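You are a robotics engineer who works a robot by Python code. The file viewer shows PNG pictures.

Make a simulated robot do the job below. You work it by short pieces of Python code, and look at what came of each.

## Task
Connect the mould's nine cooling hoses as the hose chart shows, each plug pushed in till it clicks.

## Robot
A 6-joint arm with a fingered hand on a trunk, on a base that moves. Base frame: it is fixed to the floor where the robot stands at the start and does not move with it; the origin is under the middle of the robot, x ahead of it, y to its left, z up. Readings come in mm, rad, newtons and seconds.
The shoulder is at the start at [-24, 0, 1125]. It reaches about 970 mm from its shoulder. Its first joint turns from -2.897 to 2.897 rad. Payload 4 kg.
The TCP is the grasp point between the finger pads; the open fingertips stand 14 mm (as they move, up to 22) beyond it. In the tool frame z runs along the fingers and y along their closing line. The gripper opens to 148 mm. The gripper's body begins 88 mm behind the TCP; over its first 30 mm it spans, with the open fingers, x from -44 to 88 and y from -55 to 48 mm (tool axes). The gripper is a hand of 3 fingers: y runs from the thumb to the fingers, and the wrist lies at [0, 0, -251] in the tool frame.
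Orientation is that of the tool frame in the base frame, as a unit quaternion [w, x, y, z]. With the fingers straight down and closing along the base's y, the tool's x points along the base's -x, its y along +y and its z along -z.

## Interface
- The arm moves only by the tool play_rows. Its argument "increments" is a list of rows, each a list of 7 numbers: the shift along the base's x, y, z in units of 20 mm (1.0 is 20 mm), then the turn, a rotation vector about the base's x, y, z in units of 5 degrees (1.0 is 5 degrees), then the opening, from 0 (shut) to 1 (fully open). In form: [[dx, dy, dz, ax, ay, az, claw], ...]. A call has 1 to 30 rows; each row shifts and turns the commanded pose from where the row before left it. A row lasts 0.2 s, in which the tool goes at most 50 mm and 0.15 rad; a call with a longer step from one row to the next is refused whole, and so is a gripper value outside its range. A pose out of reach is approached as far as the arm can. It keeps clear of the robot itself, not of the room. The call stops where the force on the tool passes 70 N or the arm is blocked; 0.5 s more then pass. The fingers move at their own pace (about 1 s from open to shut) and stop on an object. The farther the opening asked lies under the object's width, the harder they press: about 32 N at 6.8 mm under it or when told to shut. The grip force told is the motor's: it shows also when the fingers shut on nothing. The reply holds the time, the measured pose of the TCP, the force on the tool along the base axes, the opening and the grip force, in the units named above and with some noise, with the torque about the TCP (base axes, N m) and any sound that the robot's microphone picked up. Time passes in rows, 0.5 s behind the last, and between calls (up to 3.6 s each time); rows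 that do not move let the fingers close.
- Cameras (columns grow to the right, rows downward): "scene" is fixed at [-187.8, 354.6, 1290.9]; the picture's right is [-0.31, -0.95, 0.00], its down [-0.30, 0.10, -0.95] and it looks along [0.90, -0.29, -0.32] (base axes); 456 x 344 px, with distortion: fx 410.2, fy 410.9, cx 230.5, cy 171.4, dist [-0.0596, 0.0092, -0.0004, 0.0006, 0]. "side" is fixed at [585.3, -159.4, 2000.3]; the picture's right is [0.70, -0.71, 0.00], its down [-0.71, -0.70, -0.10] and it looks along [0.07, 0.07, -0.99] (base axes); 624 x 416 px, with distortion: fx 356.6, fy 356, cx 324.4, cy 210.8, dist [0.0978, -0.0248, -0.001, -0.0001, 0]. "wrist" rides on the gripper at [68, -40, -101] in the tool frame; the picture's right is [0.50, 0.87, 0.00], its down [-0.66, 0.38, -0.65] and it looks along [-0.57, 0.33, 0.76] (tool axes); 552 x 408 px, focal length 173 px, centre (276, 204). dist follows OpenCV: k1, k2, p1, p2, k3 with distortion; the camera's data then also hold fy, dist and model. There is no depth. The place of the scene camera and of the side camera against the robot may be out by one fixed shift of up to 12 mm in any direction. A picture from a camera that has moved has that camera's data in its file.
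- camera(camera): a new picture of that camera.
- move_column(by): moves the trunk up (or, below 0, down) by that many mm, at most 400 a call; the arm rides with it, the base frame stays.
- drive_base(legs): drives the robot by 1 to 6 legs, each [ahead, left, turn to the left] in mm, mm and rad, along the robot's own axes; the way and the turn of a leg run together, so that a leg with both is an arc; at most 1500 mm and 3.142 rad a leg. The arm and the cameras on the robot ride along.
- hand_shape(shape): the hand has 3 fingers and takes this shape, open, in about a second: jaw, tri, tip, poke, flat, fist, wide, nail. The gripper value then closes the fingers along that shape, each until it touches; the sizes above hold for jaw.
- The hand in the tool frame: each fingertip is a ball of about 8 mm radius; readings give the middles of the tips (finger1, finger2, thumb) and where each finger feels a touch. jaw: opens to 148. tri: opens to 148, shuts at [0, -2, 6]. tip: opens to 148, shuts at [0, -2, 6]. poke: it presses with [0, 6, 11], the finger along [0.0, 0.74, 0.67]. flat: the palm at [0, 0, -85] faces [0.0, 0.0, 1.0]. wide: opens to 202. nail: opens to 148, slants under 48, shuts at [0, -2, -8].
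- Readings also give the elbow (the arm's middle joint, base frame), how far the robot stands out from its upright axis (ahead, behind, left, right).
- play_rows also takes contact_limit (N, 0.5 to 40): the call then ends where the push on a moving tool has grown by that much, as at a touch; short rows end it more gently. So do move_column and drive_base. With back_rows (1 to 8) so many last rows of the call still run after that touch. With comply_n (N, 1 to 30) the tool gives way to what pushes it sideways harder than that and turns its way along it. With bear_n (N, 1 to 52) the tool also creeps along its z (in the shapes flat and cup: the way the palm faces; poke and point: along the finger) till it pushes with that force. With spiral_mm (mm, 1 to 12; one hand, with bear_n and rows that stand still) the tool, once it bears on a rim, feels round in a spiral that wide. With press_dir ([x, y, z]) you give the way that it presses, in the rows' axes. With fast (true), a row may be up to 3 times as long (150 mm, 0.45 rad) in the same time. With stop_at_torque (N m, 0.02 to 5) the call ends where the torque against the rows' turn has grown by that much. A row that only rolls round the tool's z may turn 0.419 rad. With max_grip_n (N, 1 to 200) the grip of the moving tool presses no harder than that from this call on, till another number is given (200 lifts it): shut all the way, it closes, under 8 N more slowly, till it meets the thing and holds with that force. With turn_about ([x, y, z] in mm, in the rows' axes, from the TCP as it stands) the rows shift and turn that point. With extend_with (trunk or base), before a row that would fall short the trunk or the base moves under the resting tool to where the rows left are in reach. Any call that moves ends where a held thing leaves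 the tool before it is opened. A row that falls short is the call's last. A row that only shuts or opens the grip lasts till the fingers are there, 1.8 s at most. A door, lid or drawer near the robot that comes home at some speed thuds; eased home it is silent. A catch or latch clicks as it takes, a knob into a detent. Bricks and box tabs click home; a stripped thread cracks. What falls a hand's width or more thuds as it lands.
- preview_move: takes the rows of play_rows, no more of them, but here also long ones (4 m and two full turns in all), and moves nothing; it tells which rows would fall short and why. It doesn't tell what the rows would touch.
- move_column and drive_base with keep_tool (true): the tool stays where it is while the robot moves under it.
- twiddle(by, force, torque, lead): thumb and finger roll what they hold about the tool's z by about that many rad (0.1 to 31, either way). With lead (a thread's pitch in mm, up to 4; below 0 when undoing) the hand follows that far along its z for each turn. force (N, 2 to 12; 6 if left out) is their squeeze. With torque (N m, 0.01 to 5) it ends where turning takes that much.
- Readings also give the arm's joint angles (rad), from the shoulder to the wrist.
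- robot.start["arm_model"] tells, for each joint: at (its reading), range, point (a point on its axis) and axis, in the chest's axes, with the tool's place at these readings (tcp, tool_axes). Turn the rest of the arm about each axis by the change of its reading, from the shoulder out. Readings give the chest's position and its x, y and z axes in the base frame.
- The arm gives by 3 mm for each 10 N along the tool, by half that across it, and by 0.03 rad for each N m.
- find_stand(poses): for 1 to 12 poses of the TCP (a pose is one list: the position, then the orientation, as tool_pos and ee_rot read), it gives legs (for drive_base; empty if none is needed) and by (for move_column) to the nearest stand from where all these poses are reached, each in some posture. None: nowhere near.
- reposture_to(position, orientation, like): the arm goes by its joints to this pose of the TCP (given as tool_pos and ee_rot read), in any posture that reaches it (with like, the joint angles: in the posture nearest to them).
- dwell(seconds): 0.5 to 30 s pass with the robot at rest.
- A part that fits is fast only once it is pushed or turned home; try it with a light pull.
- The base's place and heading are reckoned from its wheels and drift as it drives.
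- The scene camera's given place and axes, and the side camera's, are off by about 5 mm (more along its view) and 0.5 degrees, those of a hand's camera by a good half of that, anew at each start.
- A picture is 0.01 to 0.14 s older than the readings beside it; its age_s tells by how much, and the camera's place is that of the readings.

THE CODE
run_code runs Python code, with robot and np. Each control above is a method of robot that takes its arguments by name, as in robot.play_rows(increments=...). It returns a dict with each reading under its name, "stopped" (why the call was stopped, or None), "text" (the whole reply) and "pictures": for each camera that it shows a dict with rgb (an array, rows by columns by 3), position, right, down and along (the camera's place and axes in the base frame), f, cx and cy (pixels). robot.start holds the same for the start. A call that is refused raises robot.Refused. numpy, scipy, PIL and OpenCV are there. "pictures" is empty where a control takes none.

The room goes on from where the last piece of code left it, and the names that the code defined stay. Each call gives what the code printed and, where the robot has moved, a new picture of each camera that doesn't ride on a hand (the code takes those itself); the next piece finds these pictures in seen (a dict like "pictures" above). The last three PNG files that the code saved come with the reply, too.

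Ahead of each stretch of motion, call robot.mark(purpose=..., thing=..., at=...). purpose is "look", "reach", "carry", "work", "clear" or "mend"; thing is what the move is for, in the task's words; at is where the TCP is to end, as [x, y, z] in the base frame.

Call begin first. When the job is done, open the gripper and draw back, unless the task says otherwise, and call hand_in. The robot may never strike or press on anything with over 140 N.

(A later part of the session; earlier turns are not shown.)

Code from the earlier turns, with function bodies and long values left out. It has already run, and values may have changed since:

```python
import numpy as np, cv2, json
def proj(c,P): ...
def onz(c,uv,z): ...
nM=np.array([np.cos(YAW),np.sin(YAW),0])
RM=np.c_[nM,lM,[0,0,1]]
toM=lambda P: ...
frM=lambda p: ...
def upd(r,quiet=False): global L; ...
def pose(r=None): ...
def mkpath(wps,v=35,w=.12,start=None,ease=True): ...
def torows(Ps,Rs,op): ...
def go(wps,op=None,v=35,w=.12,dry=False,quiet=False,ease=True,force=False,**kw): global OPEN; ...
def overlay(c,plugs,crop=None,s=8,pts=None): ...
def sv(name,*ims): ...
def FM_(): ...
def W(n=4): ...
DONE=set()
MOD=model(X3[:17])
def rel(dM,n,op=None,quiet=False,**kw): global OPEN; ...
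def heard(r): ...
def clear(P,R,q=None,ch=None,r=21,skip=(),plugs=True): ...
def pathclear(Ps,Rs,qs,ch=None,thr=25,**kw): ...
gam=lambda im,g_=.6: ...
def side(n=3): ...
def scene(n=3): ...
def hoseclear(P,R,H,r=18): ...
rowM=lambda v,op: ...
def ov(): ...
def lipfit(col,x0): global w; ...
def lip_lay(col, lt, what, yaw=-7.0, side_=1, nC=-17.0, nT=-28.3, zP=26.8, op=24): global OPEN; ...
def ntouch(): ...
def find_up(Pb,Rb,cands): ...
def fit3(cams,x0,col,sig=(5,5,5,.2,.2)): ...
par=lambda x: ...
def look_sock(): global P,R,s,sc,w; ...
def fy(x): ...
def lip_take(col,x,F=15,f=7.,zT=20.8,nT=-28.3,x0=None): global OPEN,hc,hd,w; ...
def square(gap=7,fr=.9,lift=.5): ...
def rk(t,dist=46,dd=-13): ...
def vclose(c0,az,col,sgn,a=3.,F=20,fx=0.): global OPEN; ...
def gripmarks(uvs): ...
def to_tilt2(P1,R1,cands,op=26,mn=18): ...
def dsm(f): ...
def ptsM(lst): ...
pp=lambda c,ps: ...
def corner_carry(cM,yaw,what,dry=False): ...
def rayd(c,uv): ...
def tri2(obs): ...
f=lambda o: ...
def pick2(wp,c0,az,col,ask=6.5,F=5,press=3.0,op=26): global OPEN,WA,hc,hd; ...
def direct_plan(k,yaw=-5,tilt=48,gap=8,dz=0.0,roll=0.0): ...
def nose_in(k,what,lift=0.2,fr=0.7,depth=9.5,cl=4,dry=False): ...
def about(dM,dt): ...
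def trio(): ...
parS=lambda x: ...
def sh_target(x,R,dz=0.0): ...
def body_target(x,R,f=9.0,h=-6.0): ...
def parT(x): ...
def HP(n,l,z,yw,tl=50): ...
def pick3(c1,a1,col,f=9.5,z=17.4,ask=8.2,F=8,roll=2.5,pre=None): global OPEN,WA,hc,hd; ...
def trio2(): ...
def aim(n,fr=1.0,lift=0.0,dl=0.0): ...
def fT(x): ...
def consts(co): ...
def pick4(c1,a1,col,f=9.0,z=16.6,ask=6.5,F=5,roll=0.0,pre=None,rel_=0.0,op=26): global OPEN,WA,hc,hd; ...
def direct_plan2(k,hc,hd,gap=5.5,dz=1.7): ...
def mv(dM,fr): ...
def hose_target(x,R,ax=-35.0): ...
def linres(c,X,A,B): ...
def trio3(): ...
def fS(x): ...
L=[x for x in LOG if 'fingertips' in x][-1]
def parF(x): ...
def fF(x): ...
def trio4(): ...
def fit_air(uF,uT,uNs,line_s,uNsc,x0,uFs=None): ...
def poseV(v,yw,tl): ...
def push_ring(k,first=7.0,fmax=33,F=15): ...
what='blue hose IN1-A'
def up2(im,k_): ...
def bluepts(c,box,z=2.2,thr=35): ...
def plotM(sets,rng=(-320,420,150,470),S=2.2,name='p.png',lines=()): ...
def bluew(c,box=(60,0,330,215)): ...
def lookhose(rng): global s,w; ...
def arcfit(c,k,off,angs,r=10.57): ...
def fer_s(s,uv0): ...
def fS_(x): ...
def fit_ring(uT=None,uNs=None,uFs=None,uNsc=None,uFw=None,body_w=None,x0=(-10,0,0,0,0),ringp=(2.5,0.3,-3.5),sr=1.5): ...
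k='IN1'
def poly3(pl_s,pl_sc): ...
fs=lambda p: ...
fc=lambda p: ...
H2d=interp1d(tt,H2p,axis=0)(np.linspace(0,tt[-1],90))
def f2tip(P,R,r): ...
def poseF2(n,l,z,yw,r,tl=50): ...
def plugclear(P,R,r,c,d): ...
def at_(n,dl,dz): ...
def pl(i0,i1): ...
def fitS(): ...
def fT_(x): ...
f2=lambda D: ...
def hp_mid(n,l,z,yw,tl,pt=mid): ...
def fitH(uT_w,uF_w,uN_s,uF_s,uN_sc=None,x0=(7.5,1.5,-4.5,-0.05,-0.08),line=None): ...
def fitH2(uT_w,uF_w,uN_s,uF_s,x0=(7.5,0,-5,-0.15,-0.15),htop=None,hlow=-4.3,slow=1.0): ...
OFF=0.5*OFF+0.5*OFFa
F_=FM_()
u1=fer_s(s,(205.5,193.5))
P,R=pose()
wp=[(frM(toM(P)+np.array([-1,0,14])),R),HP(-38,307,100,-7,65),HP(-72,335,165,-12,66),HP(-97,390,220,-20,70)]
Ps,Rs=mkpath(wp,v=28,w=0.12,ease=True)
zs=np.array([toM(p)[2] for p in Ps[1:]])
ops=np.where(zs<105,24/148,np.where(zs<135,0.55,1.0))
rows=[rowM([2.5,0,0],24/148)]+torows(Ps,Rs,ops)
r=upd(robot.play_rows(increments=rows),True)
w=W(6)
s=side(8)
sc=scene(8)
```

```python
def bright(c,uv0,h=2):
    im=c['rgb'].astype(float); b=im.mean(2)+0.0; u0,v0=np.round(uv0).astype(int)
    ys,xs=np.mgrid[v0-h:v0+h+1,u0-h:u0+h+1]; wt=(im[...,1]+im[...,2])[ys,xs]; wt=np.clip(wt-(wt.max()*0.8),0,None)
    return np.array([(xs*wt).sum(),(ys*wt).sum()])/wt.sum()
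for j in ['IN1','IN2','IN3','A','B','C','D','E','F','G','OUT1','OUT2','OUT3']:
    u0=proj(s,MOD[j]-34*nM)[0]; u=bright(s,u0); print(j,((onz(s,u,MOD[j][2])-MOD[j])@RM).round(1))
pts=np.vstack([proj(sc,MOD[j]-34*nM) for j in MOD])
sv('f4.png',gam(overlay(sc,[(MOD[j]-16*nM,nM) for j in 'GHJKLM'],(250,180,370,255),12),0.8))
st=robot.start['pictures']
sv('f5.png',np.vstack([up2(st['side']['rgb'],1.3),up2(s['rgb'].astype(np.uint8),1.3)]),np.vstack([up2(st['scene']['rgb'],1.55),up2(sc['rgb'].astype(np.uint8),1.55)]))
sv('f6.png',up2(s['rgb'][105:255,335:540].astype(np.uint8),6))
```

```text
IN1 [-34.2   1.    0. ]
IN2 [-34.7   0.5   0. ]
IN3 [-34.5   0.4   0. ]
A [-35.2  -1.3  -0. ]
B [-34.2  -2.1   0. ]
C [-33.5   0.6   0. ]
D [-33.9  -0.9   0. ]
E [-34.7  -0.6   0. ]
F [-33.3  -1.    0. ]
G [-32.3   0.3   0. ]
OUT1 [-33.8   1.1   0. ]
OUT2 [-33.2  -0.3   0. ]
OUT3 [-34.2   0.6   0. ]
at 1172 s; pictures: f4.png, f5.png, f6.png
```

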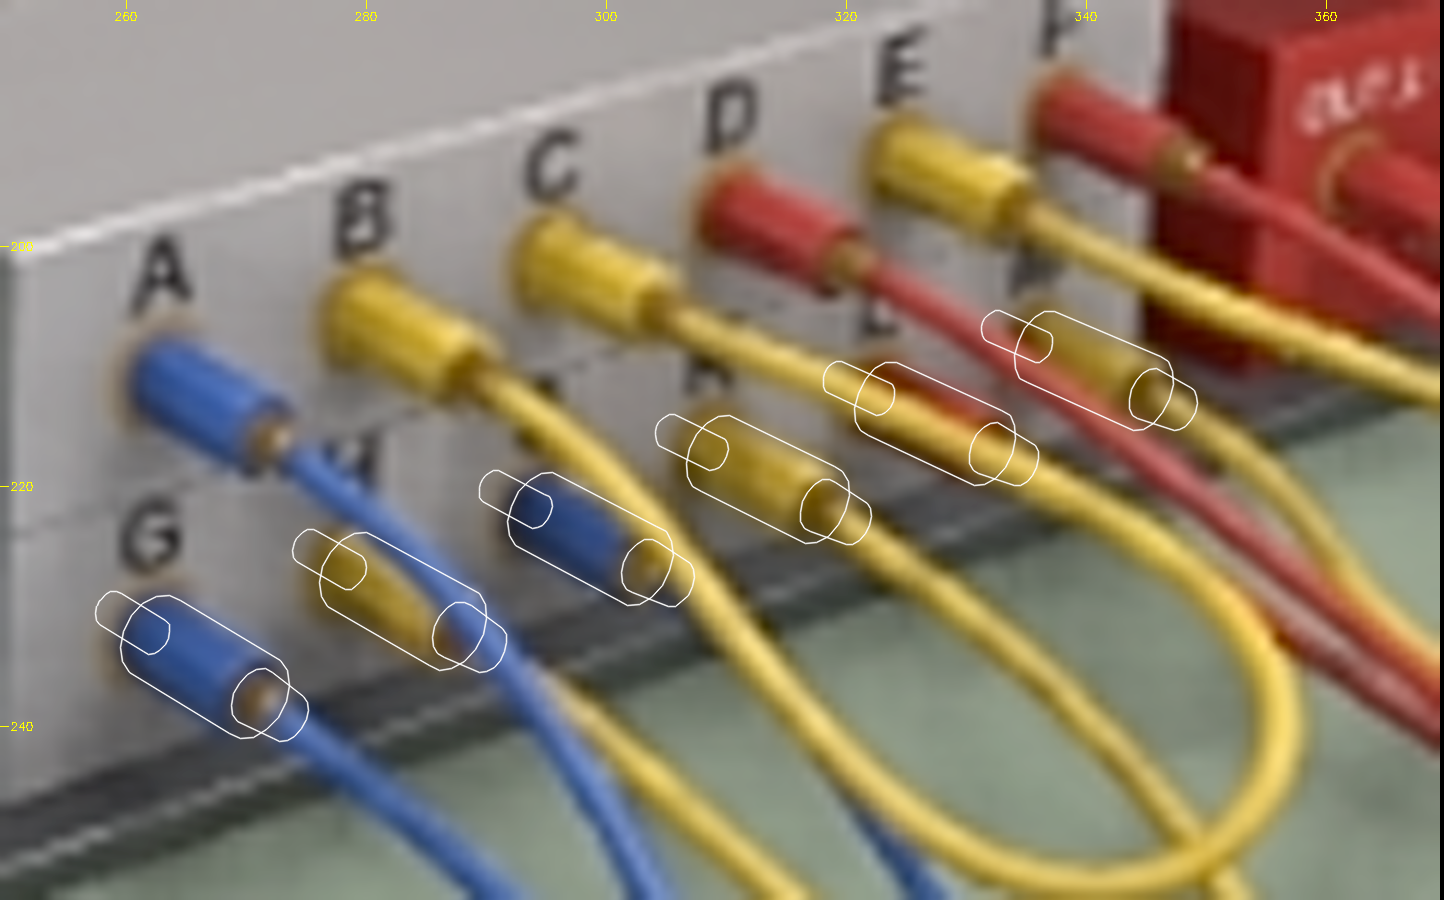

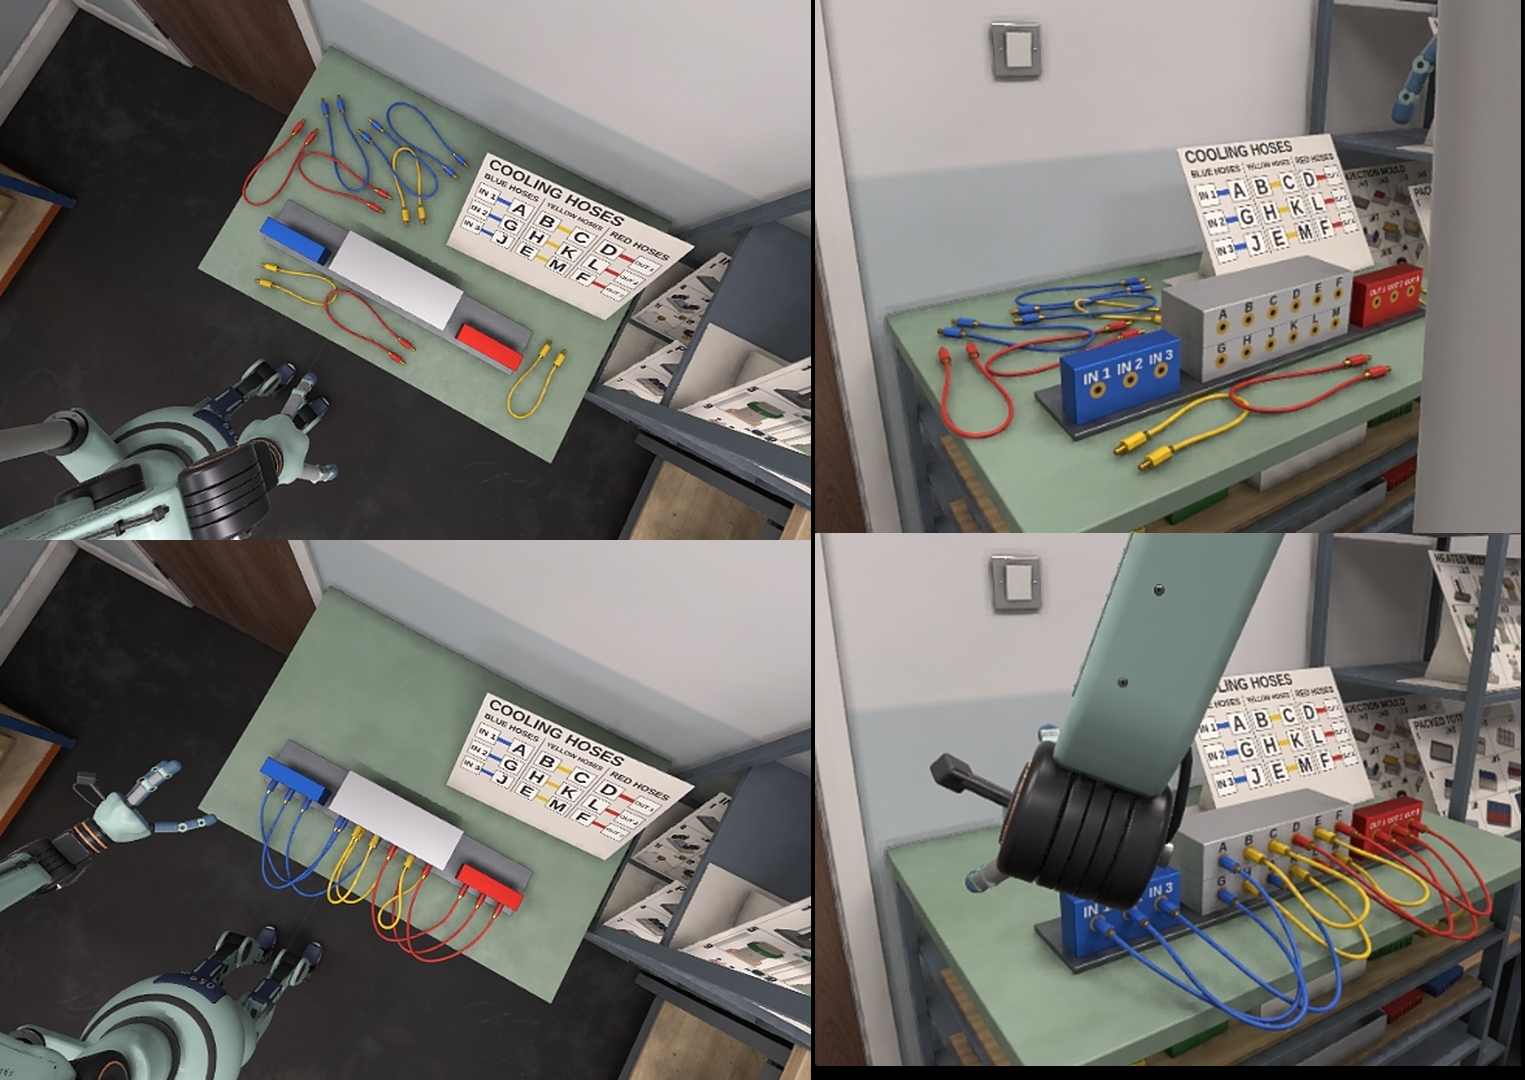

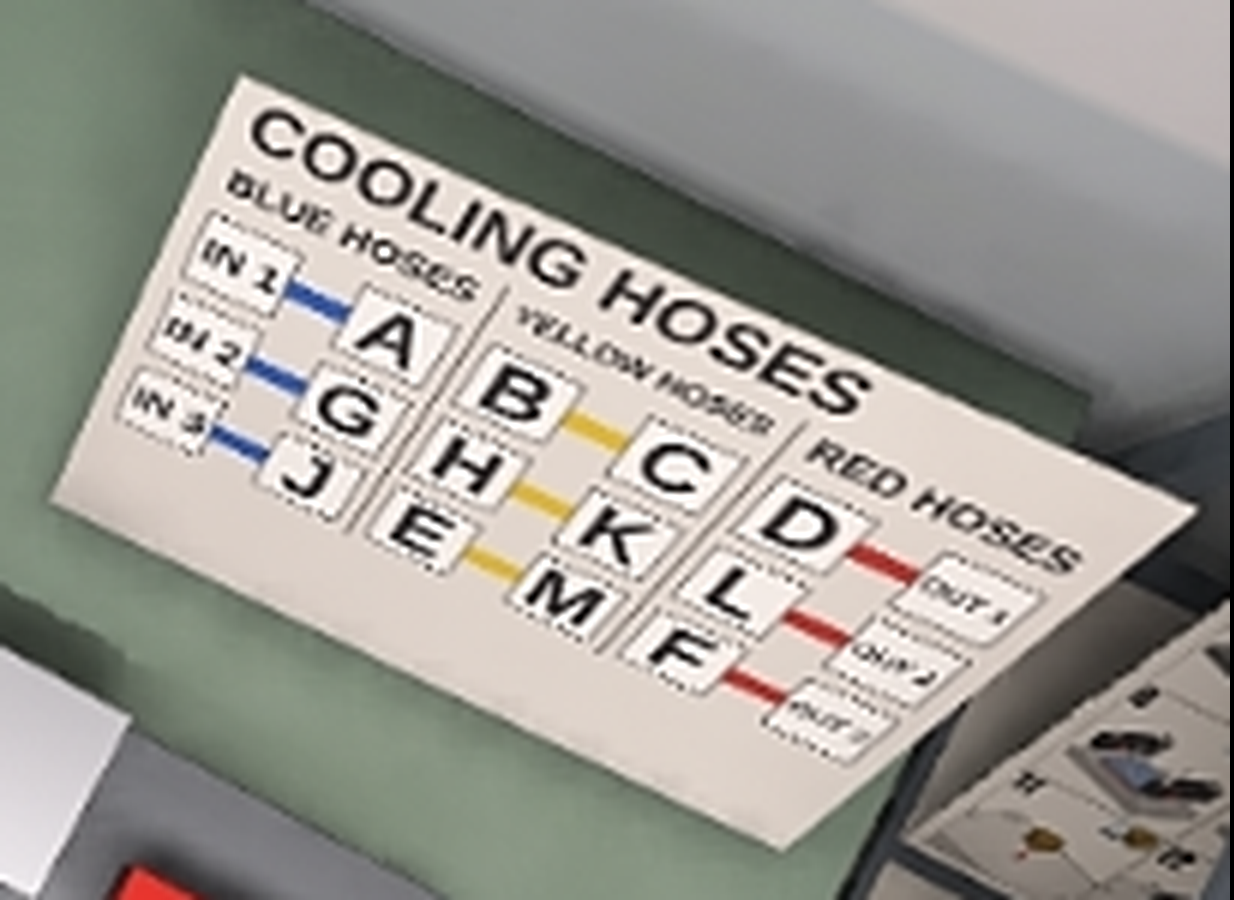

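Request:
hand_in()

```text
Handed in.
```

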